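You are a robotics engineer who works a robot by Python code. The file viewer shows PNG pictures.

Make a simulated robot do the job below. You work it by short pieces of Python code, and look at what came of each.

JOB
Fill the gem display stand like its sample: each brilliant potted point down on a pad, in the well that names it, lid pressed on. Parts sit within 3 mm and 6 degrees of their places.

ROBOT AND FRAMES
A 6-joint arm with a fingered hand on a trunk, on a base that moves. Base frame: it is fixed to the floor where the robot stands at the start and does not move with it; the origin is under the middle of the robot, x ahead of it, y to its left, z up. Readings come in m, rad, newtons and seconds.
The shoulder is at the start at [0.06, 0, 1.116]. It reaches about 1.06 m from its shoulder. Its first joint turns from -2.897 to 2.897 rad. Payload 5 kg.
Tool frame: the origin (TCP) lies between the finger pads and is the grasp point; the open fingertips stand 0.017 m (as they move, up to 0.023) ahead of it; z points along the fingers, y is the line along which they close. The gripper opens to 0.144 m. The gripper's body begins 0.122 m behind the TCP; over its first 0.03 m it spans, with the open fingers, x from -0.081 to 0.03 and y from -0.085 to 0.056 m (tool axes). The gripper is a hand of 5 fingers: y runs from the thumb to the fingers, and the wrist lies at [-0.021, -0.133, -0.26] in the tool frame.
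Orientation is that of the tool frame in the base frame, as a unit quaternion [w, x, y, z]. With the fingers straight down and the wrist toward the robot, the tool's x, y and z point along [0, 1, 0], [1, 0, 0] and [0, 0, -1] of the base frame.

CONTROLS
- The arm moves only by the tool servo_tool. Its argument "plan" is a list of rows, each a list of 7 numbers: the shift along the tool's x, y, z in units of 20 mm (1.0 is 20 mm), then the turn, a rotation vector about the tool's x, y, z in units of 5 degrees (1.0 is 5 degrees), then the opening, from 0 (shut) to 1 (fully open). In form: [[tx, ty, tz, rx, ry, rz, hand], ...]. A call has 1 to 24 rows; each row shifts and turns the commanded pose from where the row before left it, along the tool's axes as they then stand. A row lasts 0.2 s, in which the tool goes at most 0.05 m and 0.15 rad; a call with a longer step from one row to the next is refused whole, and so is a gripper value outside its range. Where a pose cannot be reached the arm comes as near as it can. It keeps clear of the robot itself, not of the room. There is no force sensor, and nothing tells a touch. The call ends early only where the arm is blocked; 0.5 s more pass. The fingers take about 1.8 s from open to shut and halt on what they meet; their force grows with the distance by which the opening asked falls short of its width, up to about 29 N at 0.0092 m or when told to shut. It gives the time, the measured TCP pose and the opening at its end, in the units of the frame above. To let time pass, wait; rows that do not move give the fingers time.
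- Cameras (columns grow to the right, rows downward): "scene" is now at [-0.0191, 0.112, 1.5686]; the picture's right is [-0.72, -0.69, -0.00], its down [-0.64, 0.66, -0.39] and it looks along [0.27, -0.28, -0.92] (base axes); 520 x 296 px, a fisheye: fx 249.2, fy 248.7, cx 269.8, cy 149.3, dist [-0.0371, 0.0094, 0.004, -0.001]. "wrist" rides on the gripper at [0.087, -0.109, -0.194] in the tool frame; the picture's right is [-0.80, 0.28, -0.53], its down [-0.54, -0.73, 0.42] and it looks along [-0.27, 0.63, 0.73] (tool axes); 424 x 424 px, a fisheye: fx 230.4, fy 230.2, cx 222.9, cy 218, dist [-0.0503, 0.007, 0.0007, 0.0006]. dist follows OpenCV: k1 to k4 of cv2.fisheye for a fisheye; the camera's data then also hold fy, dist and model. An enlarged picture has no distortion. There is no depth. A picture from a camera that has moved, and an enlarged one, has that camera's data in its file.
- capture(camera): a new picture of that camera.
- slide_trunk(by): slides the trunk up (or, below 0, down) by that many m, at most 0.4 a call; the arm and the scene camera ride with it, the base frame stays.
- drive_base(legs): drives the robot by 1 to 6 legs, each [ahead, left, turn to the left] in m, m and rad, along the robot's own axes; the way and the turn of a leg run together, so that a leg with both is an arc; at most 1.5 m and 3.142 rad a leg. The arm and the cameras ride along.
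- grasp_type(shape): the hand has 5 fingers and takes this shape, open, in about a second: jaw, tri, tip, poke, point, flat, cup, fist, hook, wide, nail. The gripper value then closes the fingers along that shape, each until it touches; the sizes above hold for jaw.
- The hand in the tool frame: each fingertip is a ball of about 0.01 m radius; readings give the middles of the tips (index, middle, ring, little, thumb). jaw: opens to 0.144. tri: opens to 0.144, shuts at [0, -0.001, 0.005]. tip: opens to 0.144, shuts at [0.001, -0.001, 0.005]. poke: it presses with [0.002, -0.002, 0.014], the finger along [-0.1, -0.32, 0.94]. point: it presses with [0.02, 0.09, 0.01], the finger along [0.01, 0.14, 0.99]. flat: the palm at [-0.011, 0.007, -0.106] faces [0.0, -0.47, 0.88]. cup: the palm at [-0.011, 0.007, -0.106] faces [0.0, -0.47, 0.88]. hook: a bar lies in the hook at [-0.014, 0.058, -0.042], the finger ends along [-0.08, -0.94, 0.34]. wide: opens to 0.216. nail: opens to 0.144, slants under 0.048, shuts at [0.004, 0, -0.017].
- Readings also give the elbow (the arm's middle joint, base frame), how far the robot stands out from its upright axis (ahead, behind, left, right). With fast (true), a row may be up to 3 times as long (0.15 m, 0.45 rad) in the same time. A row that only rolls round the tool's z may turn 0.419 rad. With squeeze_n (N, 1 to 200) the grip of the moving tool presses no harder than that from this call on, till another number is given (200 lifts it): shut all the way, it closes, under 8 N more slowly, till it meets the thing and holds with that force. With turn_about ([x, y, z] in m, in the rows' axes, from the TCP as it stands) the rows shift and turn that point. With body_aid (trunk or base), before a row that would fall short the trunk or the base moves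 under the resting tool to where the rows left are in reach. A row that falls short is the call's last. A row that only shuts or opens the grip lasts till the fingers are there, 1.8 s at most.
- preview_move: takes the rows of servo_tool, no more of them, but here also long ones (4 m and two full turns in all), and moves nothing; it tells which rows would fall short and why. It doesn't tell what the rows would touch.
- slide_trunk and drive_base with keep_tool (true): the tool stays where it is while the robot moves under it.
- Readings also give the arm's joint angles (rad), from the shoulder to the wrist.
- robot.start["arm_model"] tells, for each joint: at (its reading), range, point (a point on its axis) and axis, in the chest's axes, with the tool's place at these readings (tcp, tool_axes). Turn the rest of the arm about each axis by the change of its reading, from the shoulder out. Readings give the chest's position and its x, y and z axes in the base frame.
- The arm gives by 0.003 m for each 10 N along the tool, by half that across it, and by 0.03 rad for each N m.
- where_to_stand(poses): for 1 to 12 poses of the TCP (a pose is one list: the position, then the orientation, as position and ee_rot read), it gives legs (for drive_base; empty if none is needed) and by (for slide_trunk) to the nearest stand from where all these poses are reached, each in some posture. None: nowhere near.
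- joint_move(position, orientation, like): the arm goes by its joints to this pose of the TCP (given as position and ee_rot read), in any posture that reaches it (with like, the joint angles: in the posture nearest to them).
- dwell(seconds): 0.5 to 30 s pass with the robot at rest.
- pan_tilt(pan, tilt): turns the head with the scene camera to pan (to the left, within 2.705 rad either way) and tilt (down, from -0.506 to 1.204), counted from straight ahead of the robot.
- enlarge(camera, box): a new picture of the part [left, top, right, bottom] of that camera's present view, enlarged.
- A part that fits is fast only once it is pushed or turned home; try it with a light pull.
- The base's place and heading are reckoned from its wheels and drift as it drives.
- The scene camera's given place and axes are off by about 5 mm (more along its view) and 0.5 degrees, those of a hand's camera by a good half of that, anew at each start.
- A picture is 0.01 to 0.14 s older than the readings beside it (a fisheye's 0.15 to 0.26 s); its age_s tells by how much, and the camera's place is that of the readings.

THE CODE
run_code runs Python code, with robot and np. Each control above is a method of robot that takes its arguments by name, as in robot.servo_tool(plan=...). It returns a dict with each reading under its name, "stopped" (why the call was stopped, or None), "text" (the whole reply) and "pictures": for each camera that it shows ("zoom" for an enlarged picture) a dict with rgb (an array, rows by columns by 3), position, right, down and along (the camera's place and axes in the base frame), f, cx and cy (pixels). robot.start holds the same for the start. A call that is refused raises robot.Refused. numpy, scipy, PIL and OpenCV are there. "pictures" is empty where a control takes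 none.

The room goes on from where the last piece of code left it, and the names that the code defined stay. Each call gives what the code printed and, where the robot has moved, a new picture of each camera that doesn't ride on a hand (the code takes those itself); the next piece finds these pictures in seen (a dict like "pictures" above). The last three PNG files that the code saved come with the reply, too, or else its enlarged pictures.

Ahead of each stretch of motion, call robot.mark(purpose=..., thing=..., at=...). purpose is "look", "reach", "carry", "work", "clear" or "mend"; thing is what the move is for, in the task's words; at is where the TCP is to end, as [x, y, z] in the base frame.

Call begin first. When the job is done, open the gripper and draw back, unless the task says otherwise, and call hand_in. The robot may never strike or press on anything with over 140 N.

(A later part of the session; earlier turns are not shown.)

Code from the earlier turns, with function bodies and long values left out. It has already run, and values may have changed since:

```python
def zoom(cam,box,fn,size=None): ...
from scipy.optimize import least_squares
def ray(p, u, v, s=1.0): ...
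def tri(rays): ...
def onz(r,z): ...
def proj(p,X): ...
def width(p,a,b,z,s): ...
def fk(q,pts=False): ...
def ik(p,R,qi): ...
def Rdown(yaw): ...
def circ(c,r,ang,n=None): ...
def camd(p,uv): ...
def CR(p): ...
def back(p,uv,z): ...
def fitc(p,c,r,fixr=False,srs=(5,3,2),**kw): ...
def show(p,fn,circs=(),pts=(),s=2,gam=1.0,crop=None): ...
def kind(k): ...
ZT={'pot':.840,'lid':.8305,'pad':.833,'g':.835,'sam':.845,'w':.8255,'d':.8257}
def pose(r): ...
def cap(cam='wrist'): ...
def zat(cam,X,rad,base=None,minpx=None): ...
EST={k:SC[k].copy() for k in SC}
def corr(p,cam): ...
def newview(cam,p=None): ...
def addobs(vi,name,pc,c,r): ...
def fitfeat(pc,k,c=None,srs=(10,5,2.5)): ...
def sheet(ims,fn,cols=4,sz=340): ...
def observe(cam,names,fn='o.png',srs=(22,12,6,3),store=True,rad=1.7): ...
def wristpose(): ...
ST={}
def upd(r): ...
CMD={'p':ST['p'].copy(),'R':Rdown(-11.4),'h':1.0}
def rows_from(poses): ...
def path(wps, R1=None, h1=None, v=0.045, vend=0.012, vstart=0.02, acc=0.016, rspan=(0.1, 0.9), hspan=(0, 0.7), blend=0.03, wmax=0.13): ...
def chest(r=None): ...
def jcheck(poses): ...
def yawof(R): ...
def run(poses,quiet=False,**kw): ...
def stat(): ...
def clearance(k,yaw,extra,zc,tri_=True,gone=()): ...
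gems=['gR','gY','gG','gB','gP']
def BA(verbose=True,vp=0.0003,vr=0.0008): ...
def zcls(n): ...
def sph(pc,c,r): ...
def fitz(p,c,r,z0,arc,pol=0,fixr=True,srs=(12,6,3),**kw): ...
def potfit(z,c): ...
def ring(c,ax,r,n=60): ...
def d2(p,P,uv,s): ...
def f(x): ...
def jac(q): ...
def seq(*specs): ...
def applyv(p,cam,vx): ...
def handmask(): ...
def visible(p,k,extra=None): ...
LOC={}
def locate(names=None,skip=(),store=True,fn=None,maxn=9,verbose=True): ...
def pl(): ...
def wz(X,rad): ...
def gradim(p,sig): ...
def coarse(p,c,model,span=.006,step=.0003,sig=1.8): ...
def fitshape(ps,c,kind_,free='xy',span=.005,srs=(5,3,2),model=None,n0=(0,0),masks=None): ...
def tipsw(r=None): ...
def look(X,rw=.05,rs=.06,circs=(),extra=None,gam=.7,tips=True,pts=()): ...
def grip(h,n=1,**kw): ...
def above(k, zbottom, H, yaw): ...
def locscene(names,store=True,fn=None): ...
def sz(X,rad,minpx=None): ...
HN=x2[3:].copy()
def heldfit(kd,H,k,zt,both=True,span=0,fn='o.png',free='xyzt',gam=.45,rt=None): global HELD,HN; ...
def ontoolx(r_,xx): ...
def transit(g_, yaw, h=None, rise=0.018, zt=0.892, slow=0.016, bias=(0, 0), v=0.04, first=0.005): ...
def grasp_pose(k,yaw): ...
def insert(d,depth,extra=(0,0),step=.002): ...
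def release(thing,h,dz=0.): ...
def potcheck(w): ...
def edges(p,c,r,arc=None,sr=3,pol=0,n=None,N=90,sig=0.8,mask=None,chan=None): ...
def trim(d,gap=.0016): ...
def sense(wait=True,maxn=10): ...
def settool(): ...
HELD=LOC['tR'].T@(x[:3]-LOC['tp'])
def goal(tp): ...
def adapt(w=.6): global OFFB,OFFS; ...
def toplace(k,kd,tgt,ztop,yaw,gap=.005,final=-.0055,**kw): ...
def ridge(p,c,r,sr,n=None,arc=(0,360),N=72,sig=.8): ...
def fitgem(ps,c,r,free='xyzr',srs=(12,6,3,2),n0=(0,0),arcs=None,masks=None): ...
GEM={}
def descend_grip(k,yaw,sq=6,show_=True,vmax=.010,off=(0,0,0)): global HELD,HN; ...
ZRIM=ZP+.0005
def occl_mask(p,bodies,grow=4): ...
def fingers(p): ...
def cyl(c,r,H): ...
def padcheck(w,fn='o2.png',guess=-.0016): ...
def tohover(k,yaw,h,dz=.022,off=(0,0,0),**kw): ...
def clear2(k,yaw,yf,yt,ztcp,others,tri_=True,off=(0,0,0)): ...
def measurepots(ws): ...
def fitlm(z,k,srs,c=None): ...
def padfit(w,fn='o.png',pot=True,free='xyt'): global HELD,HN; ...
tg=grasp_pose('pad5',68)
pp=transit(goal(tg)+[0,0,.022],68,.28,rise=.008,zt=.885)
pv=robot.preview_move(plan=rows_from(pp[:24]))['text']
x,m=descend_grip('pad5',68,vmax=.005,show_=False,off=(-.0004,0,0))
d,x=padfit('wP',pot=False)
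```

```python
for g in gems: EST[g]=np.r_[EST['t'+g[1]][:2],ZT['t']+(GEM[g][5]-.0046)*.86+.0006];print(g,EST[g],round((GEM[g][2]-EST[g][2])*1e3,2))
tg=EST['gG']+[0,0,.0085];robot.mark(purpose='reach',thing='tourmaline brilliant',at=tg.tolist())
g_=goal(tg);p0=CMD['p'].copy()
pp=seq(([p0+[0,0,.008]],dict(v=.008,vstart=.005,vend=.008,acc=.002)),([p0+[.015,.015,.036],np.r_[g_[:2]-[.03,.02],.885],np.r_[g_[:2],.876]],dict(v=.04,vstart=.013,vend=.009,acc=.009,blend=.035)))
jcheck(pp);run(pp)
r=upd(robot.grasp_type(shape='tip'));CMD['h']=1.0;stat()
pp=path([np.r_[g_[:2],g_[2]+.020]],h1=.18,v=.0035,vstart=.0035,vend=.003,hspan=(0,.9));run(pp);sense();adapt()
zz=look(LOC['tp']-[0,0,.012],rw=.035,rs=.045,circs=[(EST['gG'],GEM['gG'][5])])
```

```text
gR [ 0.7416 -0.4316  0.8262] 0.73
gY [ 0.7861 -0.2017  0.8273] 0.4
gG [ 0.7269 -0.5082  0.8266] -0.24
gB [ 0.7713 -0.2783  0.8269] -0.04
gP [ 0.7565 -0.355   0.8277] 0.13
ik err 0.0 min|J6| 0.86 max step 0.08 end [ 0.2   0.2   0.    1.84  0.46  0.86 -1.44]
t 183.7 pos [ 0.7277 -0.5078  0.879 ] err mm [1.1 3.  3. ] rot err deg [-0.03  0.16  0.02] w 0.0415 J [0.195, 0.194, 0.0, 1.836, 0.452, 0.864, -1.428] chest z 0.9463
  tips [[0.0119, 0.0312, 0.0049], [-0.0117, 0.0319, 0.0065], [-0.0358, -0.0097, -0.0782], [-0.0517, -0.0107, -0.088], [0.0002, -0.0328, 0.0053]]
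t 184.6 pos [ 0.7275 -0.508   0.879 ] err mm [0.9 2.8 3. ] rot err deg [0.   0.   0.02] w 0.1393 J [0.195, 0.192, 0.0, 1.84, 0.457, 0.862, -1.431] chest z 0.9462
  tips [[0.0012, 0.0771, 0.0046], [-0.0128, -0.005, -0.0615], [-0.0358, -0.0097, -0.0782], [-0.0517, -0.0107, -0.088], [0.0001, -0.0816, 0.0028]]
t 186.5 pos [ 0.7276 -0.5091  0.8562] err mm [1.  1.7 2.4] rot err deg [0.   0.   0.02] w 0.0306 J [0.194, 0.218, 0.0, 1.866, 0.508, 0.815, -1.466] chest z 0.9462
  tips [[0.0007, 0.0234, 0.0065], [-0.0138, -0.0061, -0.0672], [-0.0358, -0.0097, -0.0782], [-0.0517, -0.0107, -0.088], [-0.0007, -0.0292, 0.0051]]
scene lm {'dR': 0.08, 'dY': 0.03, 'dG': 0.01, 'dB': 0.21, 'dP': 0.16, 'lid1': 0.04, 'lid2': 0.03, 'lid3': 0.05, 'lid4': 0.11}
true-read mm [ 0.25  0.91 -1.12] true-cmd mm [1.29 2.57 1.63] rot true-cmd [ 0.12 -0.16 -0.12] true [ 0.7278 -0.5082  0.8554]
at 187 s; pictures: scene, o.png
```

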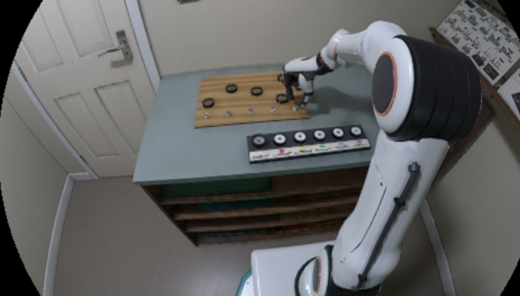

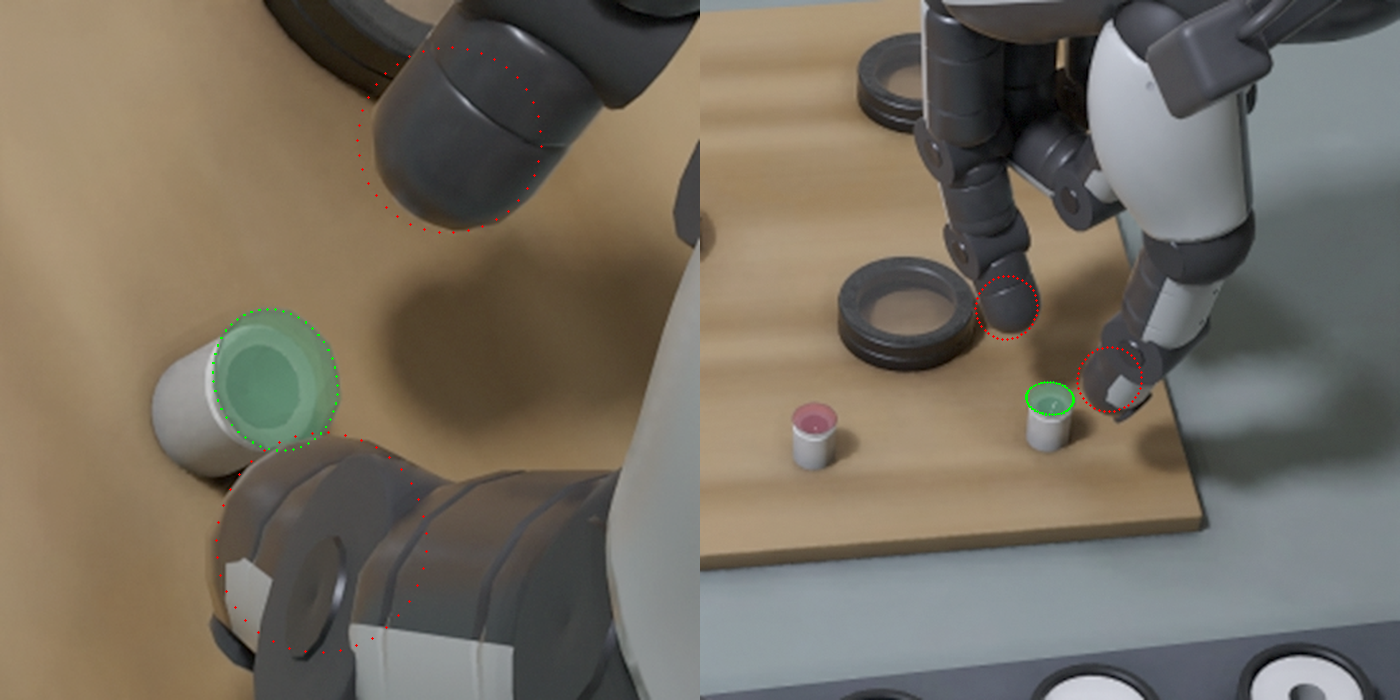

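```python
stat();print(ST['r']['text'])
zw=wz(LOC['tp']-[0,0,.004],.045);zs=sz(LOC['tp']+[0,0,.005],.04,minpx=40)
T=tipsw();sheet([show(z,None,pts=[sph(z,T[i],.01) for i in(0,4)],gam=.55) for z in(zw,zs)],'o.png',2,800)
```

```text
t 187.0 pos [ 0.7276 -0.5091  0.8565] err mm [1.  1.7 2.7] rot err deg [0.   0.   0.02] w 0.0274 J [0.194, 0.216, 0.0, 1.866, 0.508, 0.815, -1.468] chest z 0.9462
  tips [[-0.0001, 0.0229, 0.0068], [-0.012, -0.005, -0.0671], [-0.0358, -0.0097, -0.0782], [-0.052, -0.0107, -0.0883], [-0.0003, -0.0249, 0.004]]
time: 187.0
position: [0.7276, -0.5091, 0.8565]
ee_rot: [0.0, 0.559, 0.829, 0.0]
gripper_width: 0.0274
shape: tip
fingertips: [[-0.0001, 0.0229, 0.0068], [-0.012, -0.005, -0.0671], [-0.0358, -0.0097, -0.0782], [-0.052, -0.0107, -0.0883], [-0.0003, -0.0249, 0.004]]
joint angles: [0.194, 0.216, 0.0, 1.866, 0.508, 0.815, -1.468]
elbow: [0.261, -0.4359, 1.2856]
trunk travel left (down, up): [-0.355, 0.235]
robot x, y, heading: [0.097, -0.3788, -0.192]
stands out: [0.719, 0.319, 0.319, 0.319]
chest position: [0.0993, -0.3784, 0.9462]
chest axes: [[0.9803, -0.1976, -0.001], [0.1976, 0.9803, -0.0002], [0.0011, 0.0, 1.0]]
head pan, tilt: [-0.099, 0.918]
at 187 s; pictures: o.png
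```

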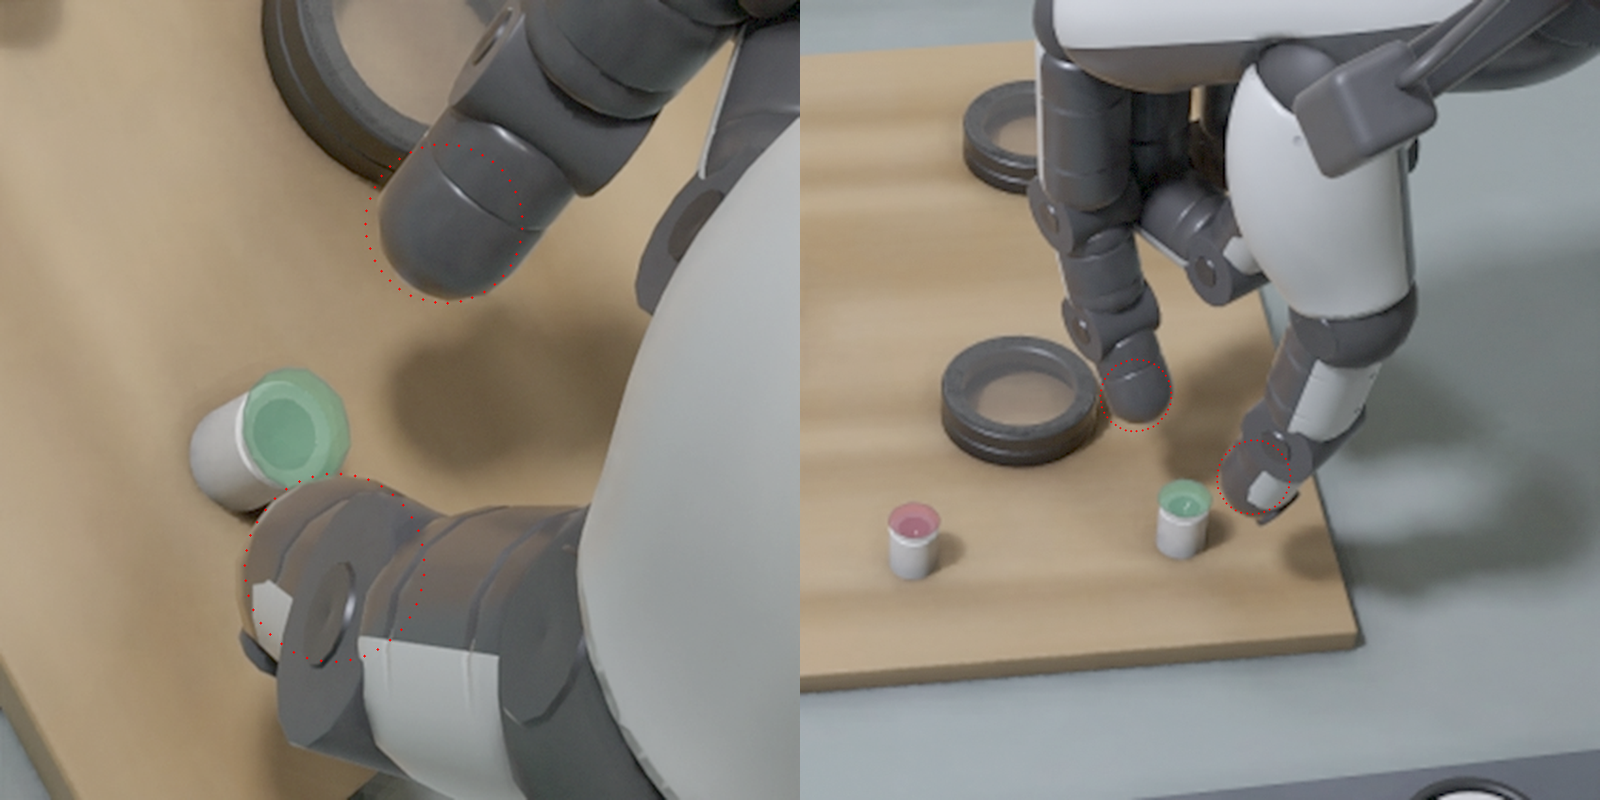

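```python
GOFF=np.array([-.0003,-.0005,.009]);GY=45
def gem_pose(g): return EST[g]-Rdown(GY)@GOFF
tg=gem_pose('gG');g_=CMD['p']+(tg-LOC['tp'])
pp=seq(([np.r_[g_[:2],CMD['p'][2]-.004]],dict(R1=Rdown(GY),rspan=(0,1),v=.002,vstart=.002,vend=.002,wmax=.1)),([g_],dict(v=.004,vstart=.002,vend=.002,acc=.0015)))
print(len(pp));jcheck(pp);run(pp);sense()
def gemlook(g,c=None,fn='o.png',rw=.024,fit=True,free='xy',n0=(0,0)):
    c=EST[g] if c is None else c;r_=GEM[g][5];T=tipsw()
    zw=wz(c,rw);zs=sz(c,.02,minpx=40);ps=[zw,zs];E=[[],[]];x=np.r_[c,n0,r_];m=0
    if fit:
        mk=[occl_mask(p,fingers(p)[1:],1) for p in ps]
        x,E,m=fitgem(ps,c,r_,free=free,srs=(10,6,3,2),masks=mk,n0=n0)
        print(g,'rel',((x[:3]-c)*1e3).round(2),'tilt',np.degrees(x[3:5]).round(1),'m',round(m,2),[len(q) for q in E],'in tool',(LOC['tR'].T@(x[:3]-LOC['tp'])*1e3).round(2))
    u,v=proj(zs,c)[0]*4
    sheet([show(zw,None,pts=[sph(zw,T[i],.01) for i in(0,4)]+[E[0]] if len(E[0]) else [],circs=[(x[:3],r_,x[3:5])],gam=.7),show(zs,None,pts=[E[1]] if len(E[1]) else [],circs=[(x[:3],r_,x[3:5])],s=4,gam=.7,crop=(u-400,v-450,u+400,v+350))],fn,2,760)
    return x,m
x,m=gemlook('gG');stat()
```

```text
11
ik err 0.0 min|J6| 0.88 max step 0.1 end [ 0.24  0.37  0.    1.72  0.46  1.13 -1.95]
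t 189.4 pos [ 0.727  -0.508   0.8356] err mm [1.3 2.2 1.7] rot err deg [0.   0.   0.18] w 0.0264 J [0.234, 0.363, 0.0, 1.716, 0.45, 1.131, -1.943] chest z 0.9456
  tips [[-0.0001, 0.0229, 0.0068], [-0.012, -0.005, -0.0671], [-0.0358, -0.0097, -0.0782], [-0.052, -0.0107, -0.0883], [0.0001, -0.0247, 0.0042]]
scene lm {'dR': 0.09, 'dY': 0.04, 'dG': 0.03, 'dB': 0.2, 'dP': 0.14, 'lid1': 0.02, 'lid2': 0.03, 'lid3': 0.05, 'lid4': 0.18}
true-read mm [-0.45  0.2  -0.23] true-cmd mm [0.74 2.33 1.53] rot true-cmd [-0.08 -0.06 -0.03] true [ 0.7265 -0.5079  0.8355]
gG rel [0.68 0.24 0.  ] tilt [0. 0.] m 0.16 [49, 59] in tool [-0.81  0.71  8.9 ]
t 189.9 pos [ 0.7269 -0.5081  0.8357] err mm [1.2 2.1 1.8] rot err deg [0.   0.   0.18] w 0.0264 J [0.234, 0.363, 0.0, 1.716, 0.45, 1.131, -1.943] chest z 0.9456
  tips [[-0.0001, 0.0229, 0.0068], [-0.012, -0.005, -0.0671], [-0.0358, -0.0097, -0.0782], [-0.052, -0.0107, -0.0883], [0.0001, -0.0247, 0.0042]]
at 190 s; pictures: scene, o.png
```

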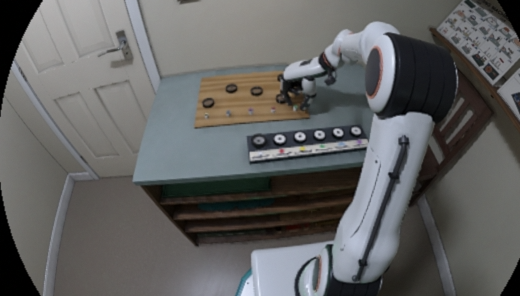

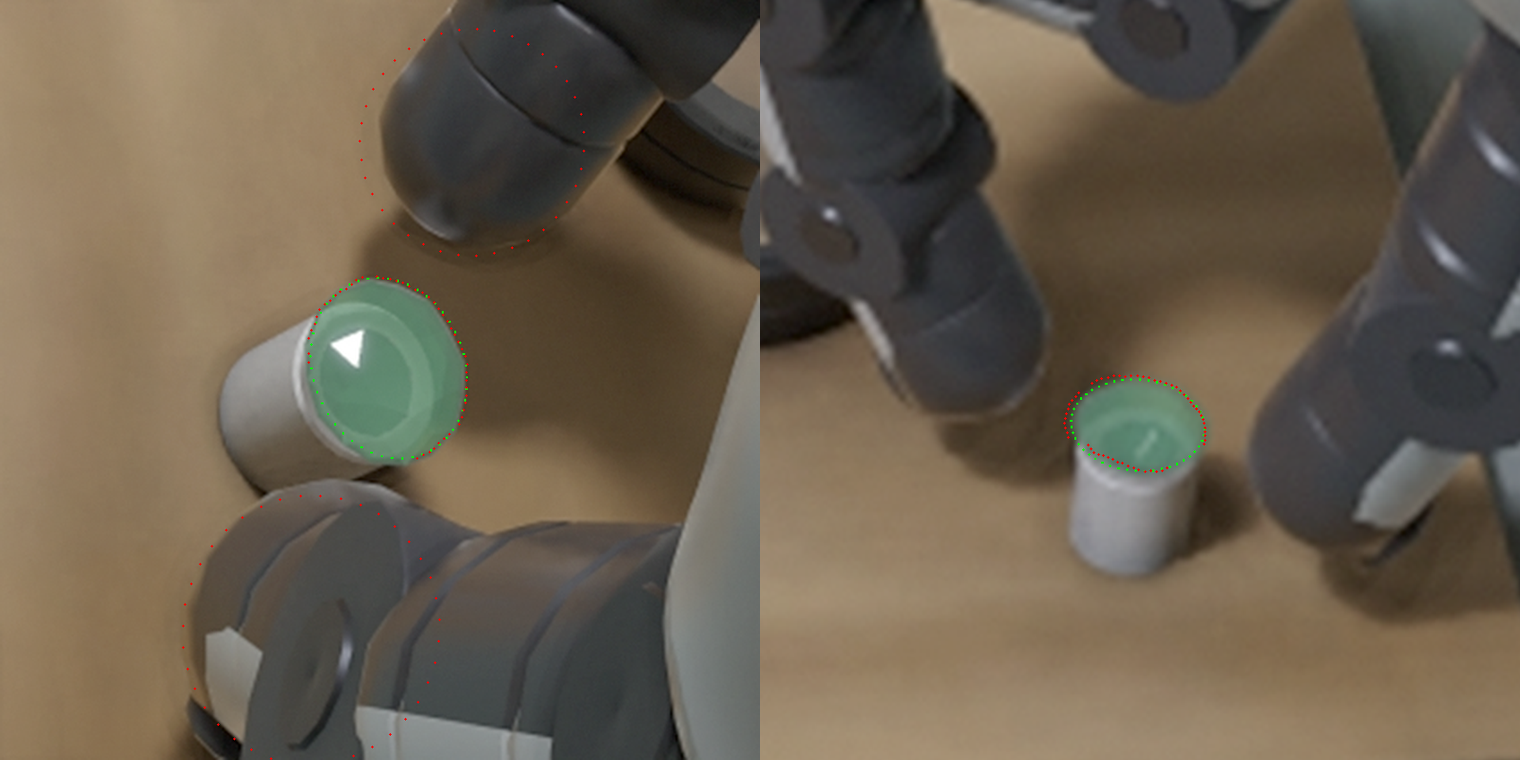

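```python
c=EST['gG'];zw=wz(c,.024);zs=sz(c,.02,minpx=40);u,v=proj(zs,c)[0]*4
def sray(uv): return ray(zs,(uv[0]-760)*800/760+u-400,uv[1]*800/760+v-450,4)
def wray(uv): return ray(zw,*uv,760/424)
sil={'index':([(381,135),(386,175),(405,212),(440,238),(480,248),(525,236)],[(1048,325),(1040,370),(1010,402),(965,414),(920,400)]),
     'thumb':([(330,479),(270,492),(225,535),(197,595),(380,487)],[(1250,445),(1255,490),(1280,525),(1320,547)])}
for n,(a,b) in sil.items():
    Rs=[wray(q) for q in a]+[sray(q) for q in b];i=0 if n=='index' else 4
    s=least_squares(lambda x:[(np.linalg.norm(np.cross(x[:3]-o,d))-x[3])*1e3 for o,d in Rs],np.r_[tipsw()[i],.01],x_scale=1e-3)
    print(n,'tool',(LOC['tR'].T@(s.x[:3]-LOC['tp'])*1e3).round(2),'r',round(s.x[3]*1e3,2),s.fun.round(2))
x,e,m=fitshape([zw],EST['tG'],'pad',span=0,free='xy',model=[(0,.0046,(0,360),1)],srs=(6,3,2));print('tube',((x[:3]-EST['tG'])*1e3).round(2),m,'in tool',(LOC['tR'].T@(x[:3]-LOC['tp'])*1e3).round(2))
x,E,m=fitgem([zw,zs],c,GEM['gG'][5],free='xyz',srs=(8,4,2));print('gem free z',((x[:3]-c)*1e3).round(2),m)
x,E,m=fitgem([zw],c,GEM['gG'][5],free='xyr',srs=(8,4,2));print('gem wrist',((x[:3]-c)*1e3).round(2),x[5]*2e3,m)
show(zw,'o.png',pts=[E[0],e[0][0]],s=2.4)
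```

```text
index tool [-0.09 21.92  4.1 ] r 9.04 [ 0.2   0.21  0.36  0.3   0.28 -0.07 -0.08 -0.32 -0.52 -0.44  0.08]
thumb tool [ -0.41 -24.57   1.88] r 10.84 [ 0.03  0.23 -0.11 -0.14  0.04 -0.18  0.   -0.01  0.15]
tube [0.07 0.03 0.  ] 0.02459850030252838 in tool [-0.52  0.14 12.19]
gem free z [0.23 0.22 0.52] 0.15154870948728738
gem wrist [0.4 0.1 0. ] 15.866605448900662 0.07772731247289791
at 190 s; pictures: o.png
```

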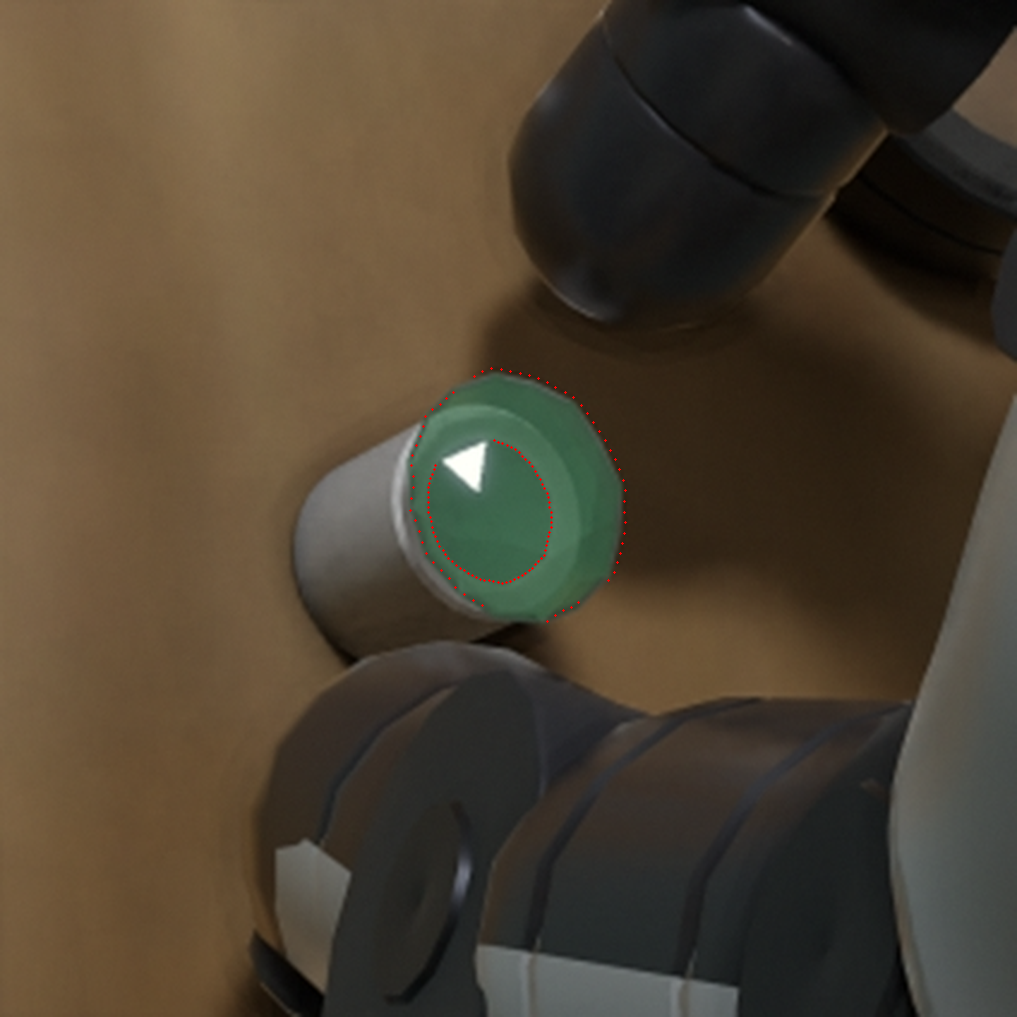

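```python
GOFF=np.array([-.0003,-.0007,.0064])
tg=gem_pose('gG');g_=CMD['p']+(tg-LOC['tp']);p0=CMD['p'].copy();R=CMD['R']
run([(p0+(g_-p0)*s,R,h) for s,h in((.5,.155),(1,.13),(1,.115),(1,.115))]);sense();stat()
def tubeintool(g):
    t='t'+g[1];zw=wz(EST[g],.024);mk=occl_mask(zw,fingers(zw)[1:],1)
    x,e,m=fitshape([zw],EST[t],'pad',span=0,free='xy',model=[(0,.0046,(0,360),1)],srs=(6,3,2),masks=[mk]);print('tube',((x[:3]-EST[t])*1e3).round(2),round(m,3),'gem in tool',(LOC['tR'].T@(np.r_[x[:2],EST[g][2]]-LOC['tp'])*1e3).round(2))
tubeintool('gG');x,m=gemlook('gG')
```

```text
t 191.5 pos [ 0.7264 -0.507   0.8337] err mm [0.  2.8 2.3] rot err deg [0.   0.   0.18] w 0.0162 J [0.234, 0.367, 0.0, 1.719, 0.454, 1.126, -1.946] chest z 0.9456
  tips [[0.0012, 0.0184, 0.0059], [-0.0116, -0.0061, -0.0656], [-0.0358, -0.0097, -0.0782], [-0.052, -0.0107, -0.0883], [0.0, -0.0193, 0.0038]]
scene lm {'dR': 0.1, 'dY': 0.05, 'dG': 0.02, 'dB': 0.2, 'dP': 0.15, 'lid1': 0.01, 'lid2': 0.02, 'lid3': 0.06, 'lid4': 0.17}
true-read mm [ 0.26 -0.43 -0.82] true-cmd mm [0.27 2.41 1.34] rot true-cmd [-0.05  0.   -0.01] true [ 0.7267 -0.5074  0.8328]
t 192.0 pos [ 0.7264 -0.507   0.8336] err mm [0.  2.8 2.2] rot err deg [0.   0.   0.18] w 0.0154 J [0.234, 0.367, 0.0, 1.719, 0.454, 1.126, -1.946] chest z 0.9456
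  tips [[0.0012, 0.0184, 0.0059], [-0.0116, -0.0061, -0.0656], [-0.0358, -0.0097, -0.0782], [-0.052, -0.0107, -0.0883], [-0.0005, -0.0203, 0.005]]
tube [0.03 0.06 0.  ] 0.044 gem in tool [-0.67 -0.35  6.21]
gG rel [0.9  0.17 0.  ] tilt [0. 0.] m 0.18 [24, 47] in tool [-1.21  0.34  6.21]
at 192 s; pictures: scene, o.png
```

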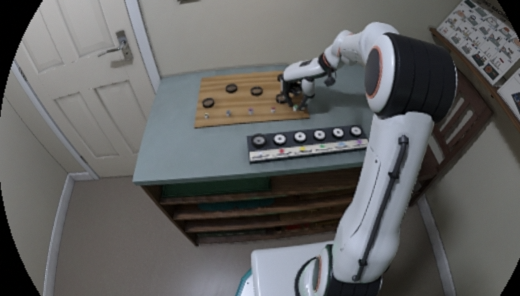

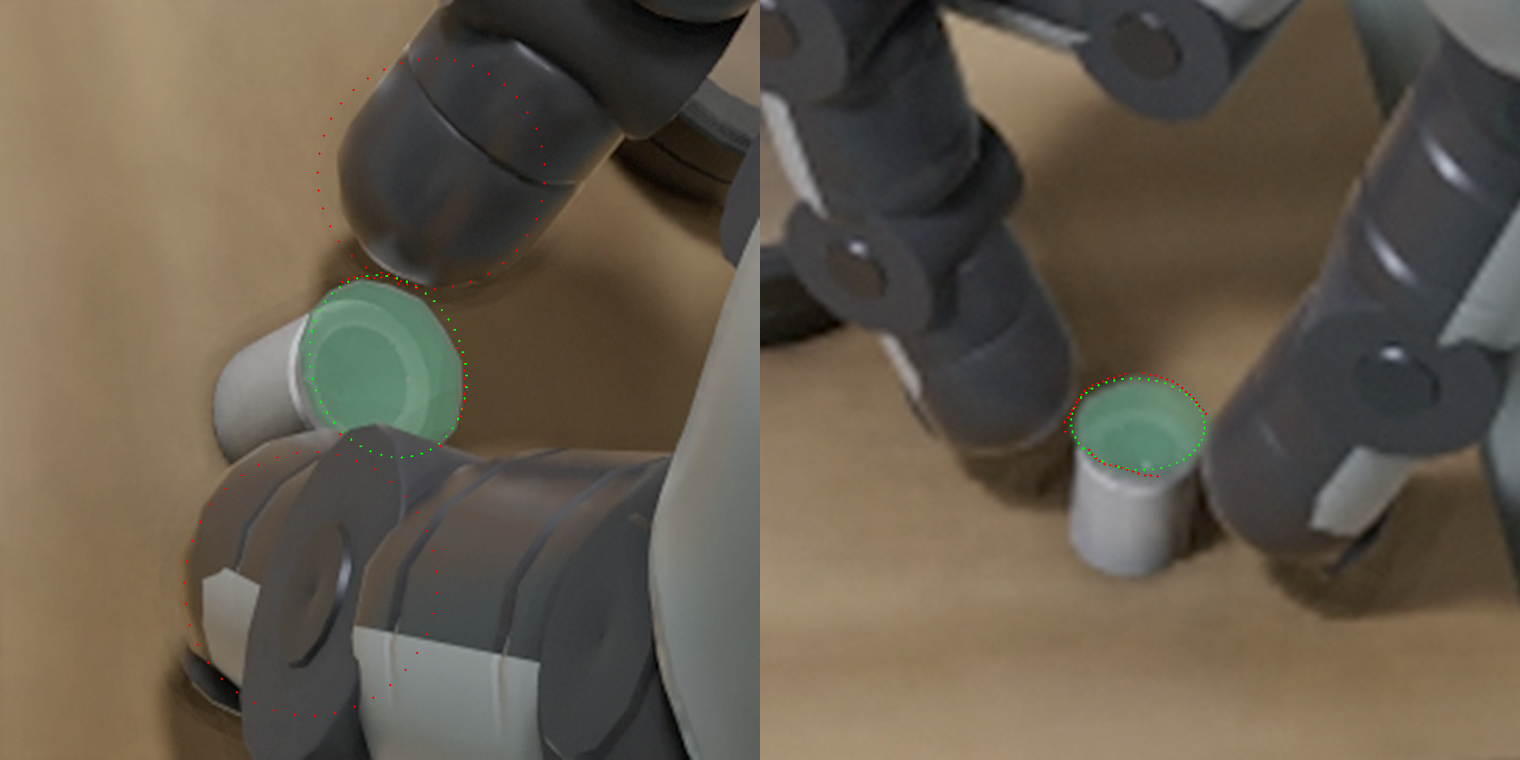

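```python
def gempic(c,fn='o.png',rw=.02,circs=()):
    zw=wz(c,rw);zs=sz(c,.02,minpx=40);u,v=proj(zs,c)[0]*4
    sheet([show(zw,None,circs=circs,gam=.8),show(zs,None,circs=circs,s=4,gam=.8,crop=(u-300,v-330,u+300,v+270))],fn,2,760);return zw,zs
grip(0.0,squeeze_n=3);sense();stat()
G0=gempic(EST['gG'],'o2.png');HELD=LOC['tR'].T@(EST['gG']-LOC['tp']);print(HELD)
robot.mark(purpose='carry',thing='tourmaline brilliant',at=(np.r_[EST['wG'][:2],ZRIM+.0135]).tolist())
run(path([CMD['p']+[0,0,.012]],v=.004,vstart=.002,vend=.003,acc=.001));sense();stat()
G1=gempic(LOC['tp']+LOC['tR']@HELD,'o.png')
```

```text
t 193.0 pos [ 0.7263 -0.5071  0.8341] err mm [-0.1  2.7  2.7] rot err deg [0.   0.   0.18] w 0.008 J [0.234, 0.367, 0.0, 1.719, 0.454, 1.126, -1.944] chest z 0.9457
  tips [[0.0002, 0.0143, 0.0066], [-0.0121, -0.0053, -0.0742], [-0.0352, -0.01, -0.0847], [-0.0527, -0.0106, -0.0935], [-0.0003, -0.0168, 0.005]]
scene lm {'dR': 0.07, 'dY': 0.03, 'dG': 0.02, 'dB': 0.19, 'dP': 0.16, 'lid1': 0.03, 'lid2': 0.03, 'lid3': 0.06, 'lid4': 0.15}
true-read mm [ 0.38 -0.43 -0.87] true-cmd mm [0.28 2.4  1.49] rot true-cmd [-0.06 -0.02 -0.02] true [ 0.7267 -0.5074  0.8329]
t 193.5 pos [ 0.7263 -0.507   0.8338] err mm [-0.1  2.8  2.4] rot err deg [0.   0.   0.18] w 0.008 J [0.234, 0.367, 0.0, 1.719, 0.456, 1.124, -1.946] chest z 0.9457
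  tips [[0.0002, 0.0143, 0.0066], [-0.0121, -0.0053, -0.0742], [-0.0354, -0.0087, -0.0858], [-0.0517, -0.0095, -0.0935], [-0.0003, -0.0168, 0.005]]
[-0.0007 -0.0004  0.0064]
t 195.0 pos [ 0.7254 -0.5093  0.8452] err mm [-1.   0.5  1.8] rot err deg [0.   0.   0.18] w 0.0055 J [0.236, 0.354, 0.0, 1.705, 0.435, 1.148, -1.934] chest z 0.9456
  tips [[0.0019, 0.0108, 0.0057], [-0.0119, -0.0058, -0.0748], [-0.0347, -0.0078, -0.0861], [-0.0509, -0.0094, -0.095], [0.0006, -0.0106, 0.0028]]
scene lm {'dR': 0.09, 'dY': 0.04, 'dG': 0.02, 'dB': 0.2, 'dP': 0.15, 'lid1': 0.03, 'lid2': 0.02, 'lid3': 0.05, 'lid4': 0.14}
true-read mm [ 1.04  0.75 -0.93] true-cmd mm [0.14 1.49 0.94] rot true-cmd [-0.05 -0.03 -0.02] true [ 0.7265 -0.5083  0.8444]
t 195.5 pos [ 0.7255 -0.5091  0.8453] err mm [-0.9  0.7  1.9] rot err deg [0.   0.   0.18] w 0.0003 J [0.236, 0.354, 0.0, 1.705, 0.435, 1.148, -1.932] chest z 0.9457
  tips [[0.002, 0.01, 0.0065], [-0.0131, -0.0054, -0.0674], [-0.0348, -0.0103, -0.0795], [-0.0525, -0.012, -0.0886], [0.0006, -0.0101, 0.0041]]
at 195 s; pictures: scene, o2.png, o.png
```

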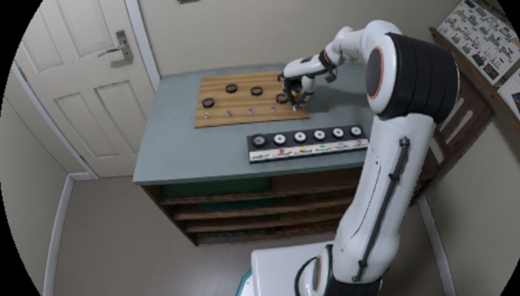

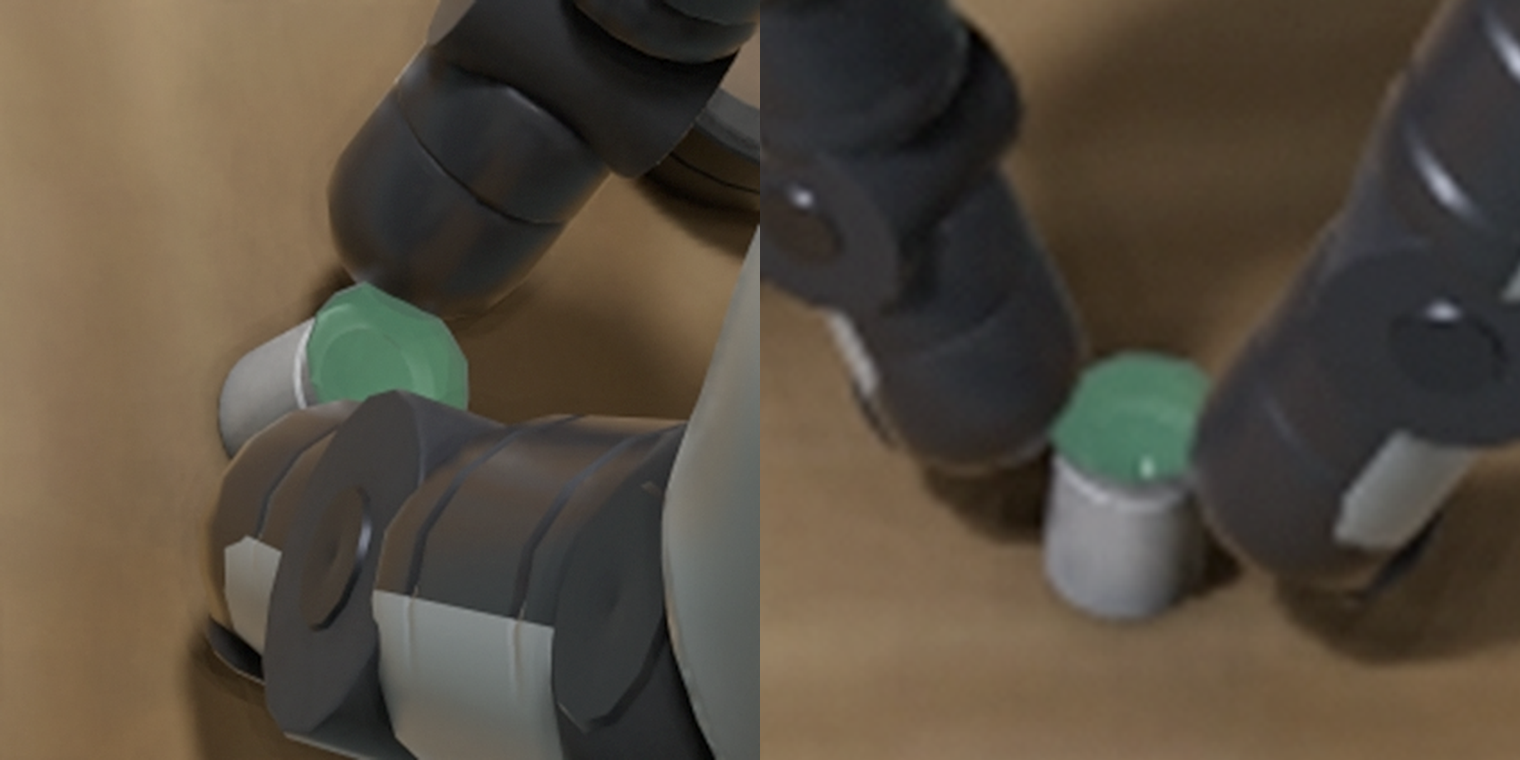

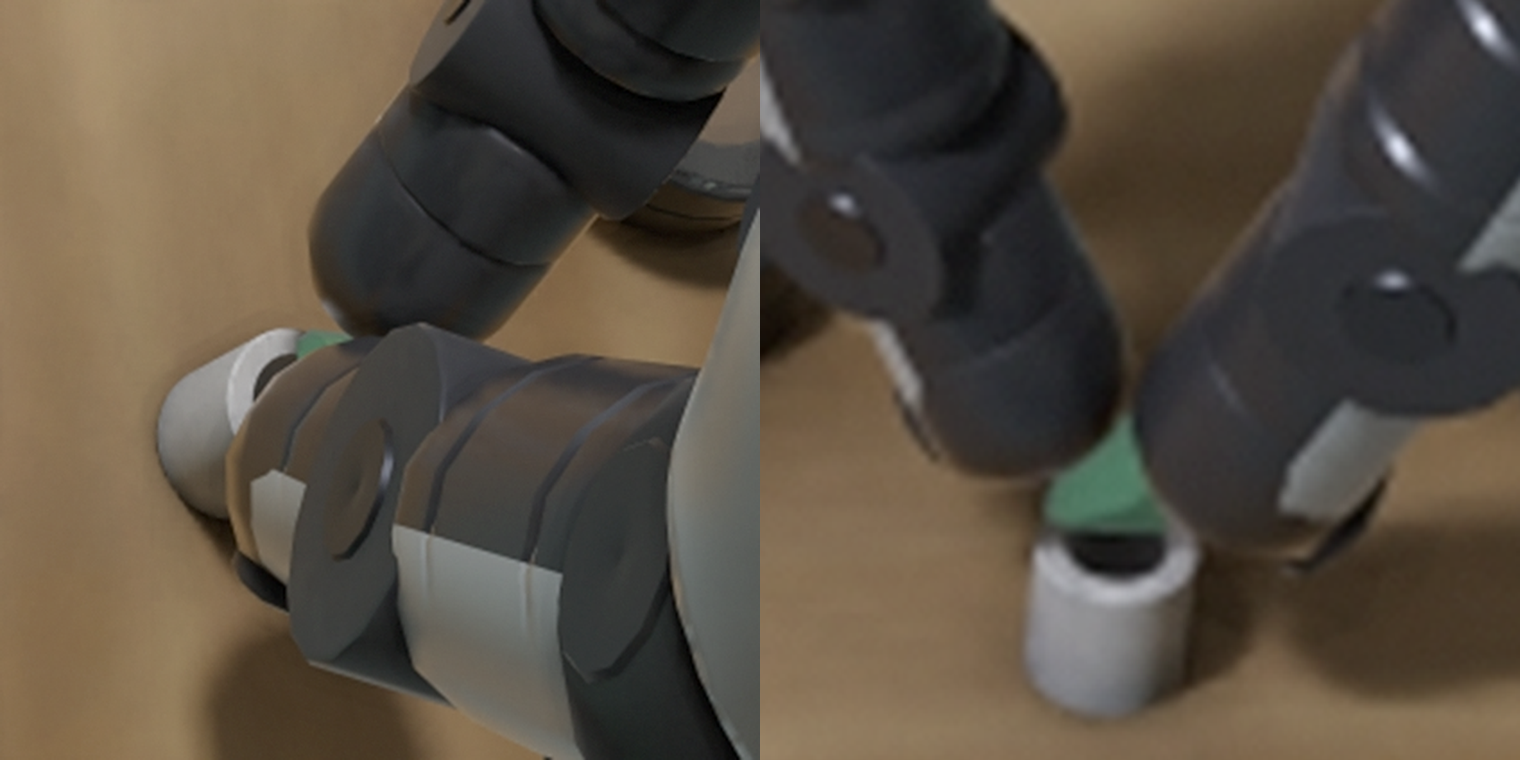

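```python
sense();stat()
G1=gempic(EST['gG']+[0,0,.002],'o.png',rw=.03)
zs=sz(EST['gG'],.06);show(zs,'z1.png',gam=.8)
```

```text
scene lm {'dR': 0.09, 'dY': 0.04, 'dG': 0.02, 'dB': 0.19, 'dP': 0.15, 'lid1': 0.03, 'lid2': 0.02, 'lid3': 0.05, 'lid4': 0.1}
true-read mm [ 1.06  0.78 -1.01] true-cmd mm [0.16 1.52 0.95] rot true-cmd [-0.04 -0.01 -0.01] true [ 0.7266 -0.5083  0.8444]
t 196.0 pos [ 0.7255 -0.5091  0.8454] err mm [-0.9  0.7  2. ] rot err deg [0.   0.   0.18] w 0.0003 J [0.236, 0.354, 0.0, 1.705, 0.435, 1.148, -1.932] chest z 0.9457
  tips [[0.0014, 0.0079, 0.006], [-0.0131, -0.0053, -0.071], [-0.0347, -0.0098, -0.0825], [-0.0513, -0.0109, -0.0918], [0.0006, -0.0101, 0.0041]]
at 196 s; pictures: scene, o.png, z1.png
```

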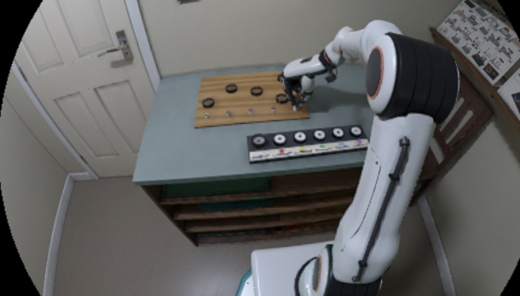

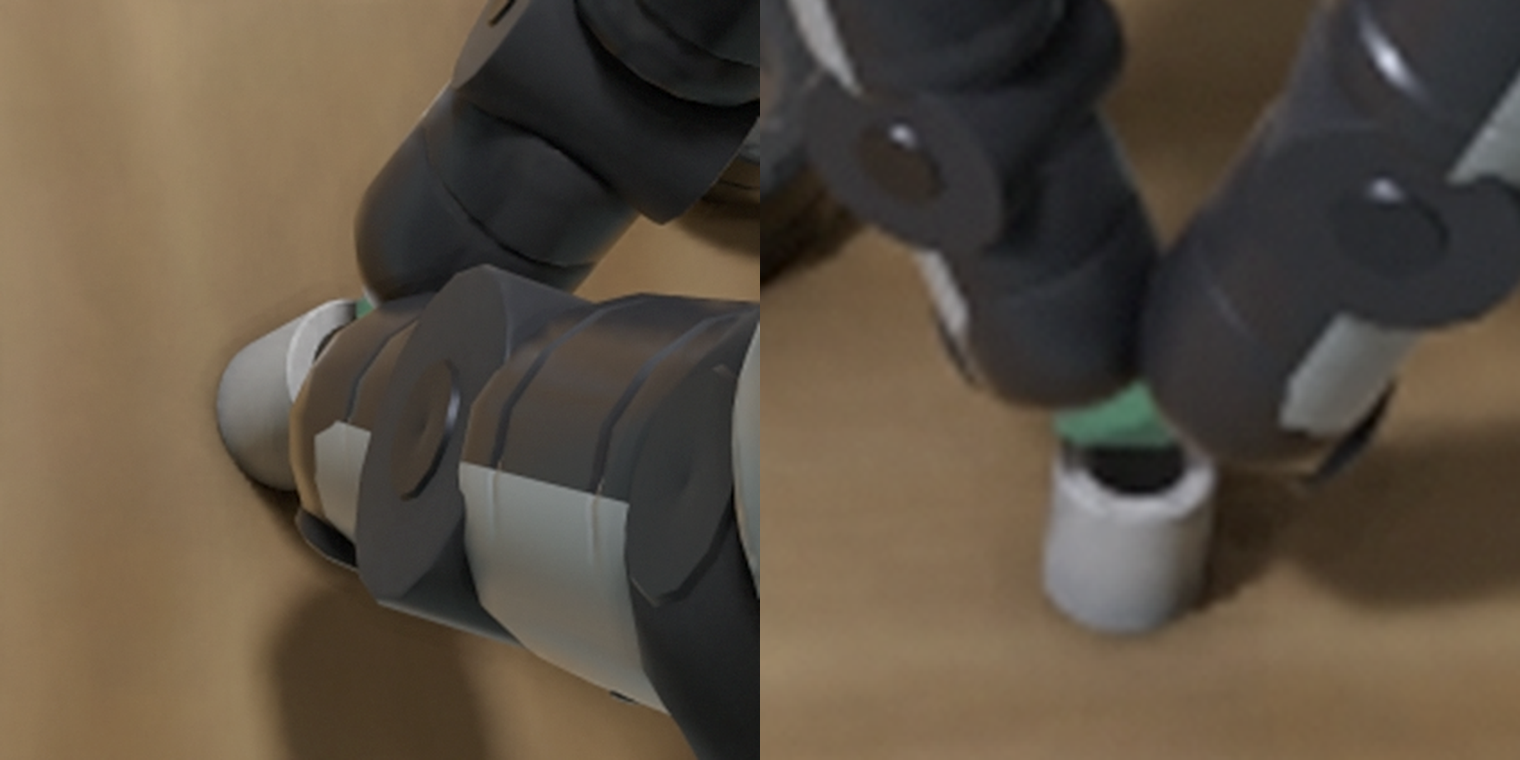

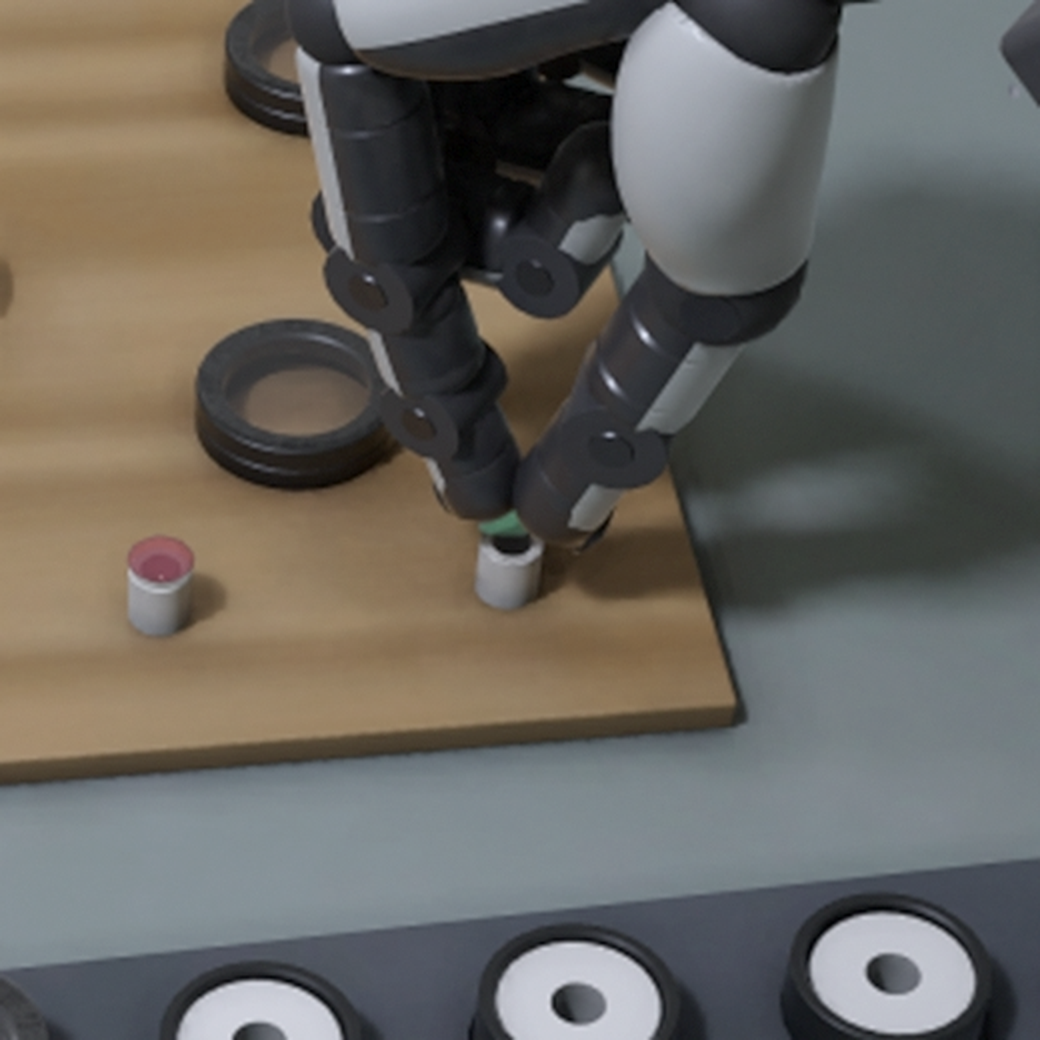

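```python
c=EST['gG']+[0,0,.002];zw=wz(c,.012);zs=sz(c,.02,minpx=40)
uw,vw=proj(zw,c)[0]*6;us,vs=proj(zs,c)[0]*9
tb=[(EST['tG'],.0046),(EST['tG'],.0068),(EST['gG'],.0077)]
iw=show(zw,None,circs=tb,s=6,gam=.7,crop=(uw-500,vw-400,uw+300,vw+400));is_=show(zs,None,circs=tb,s=9,gam=.7,crop=(us-400,vs-400,us+400,vs+400))
sheet([iw,is_],'o.png',2,800);print(zw['f'],zs['f'],np.linalg.norm(c-zw['position']),np.linalg.norm(c-zs['position']))
print('views in tool',LOC['tR'].T@(c-zw['position'])/np.linalg.norm(c-zw['position']),LOC['tR'].T@(c-zs['position'])/np.linalg.norm(c-zs['position']),'tube top in tool',LOC['tR'].T@(EST['tG']-LOC['tp'])*1e3)
```

```text
1581.7 1939.9 0.25214710683412705 0.8700764330130785
views in tool [-0.346   0.4294  0.8342] [-0.6955  0.2522  0.6728] tube top in tool [-0.1275  0.2867 21.1048]
at 196 s; pictures: o.png
```

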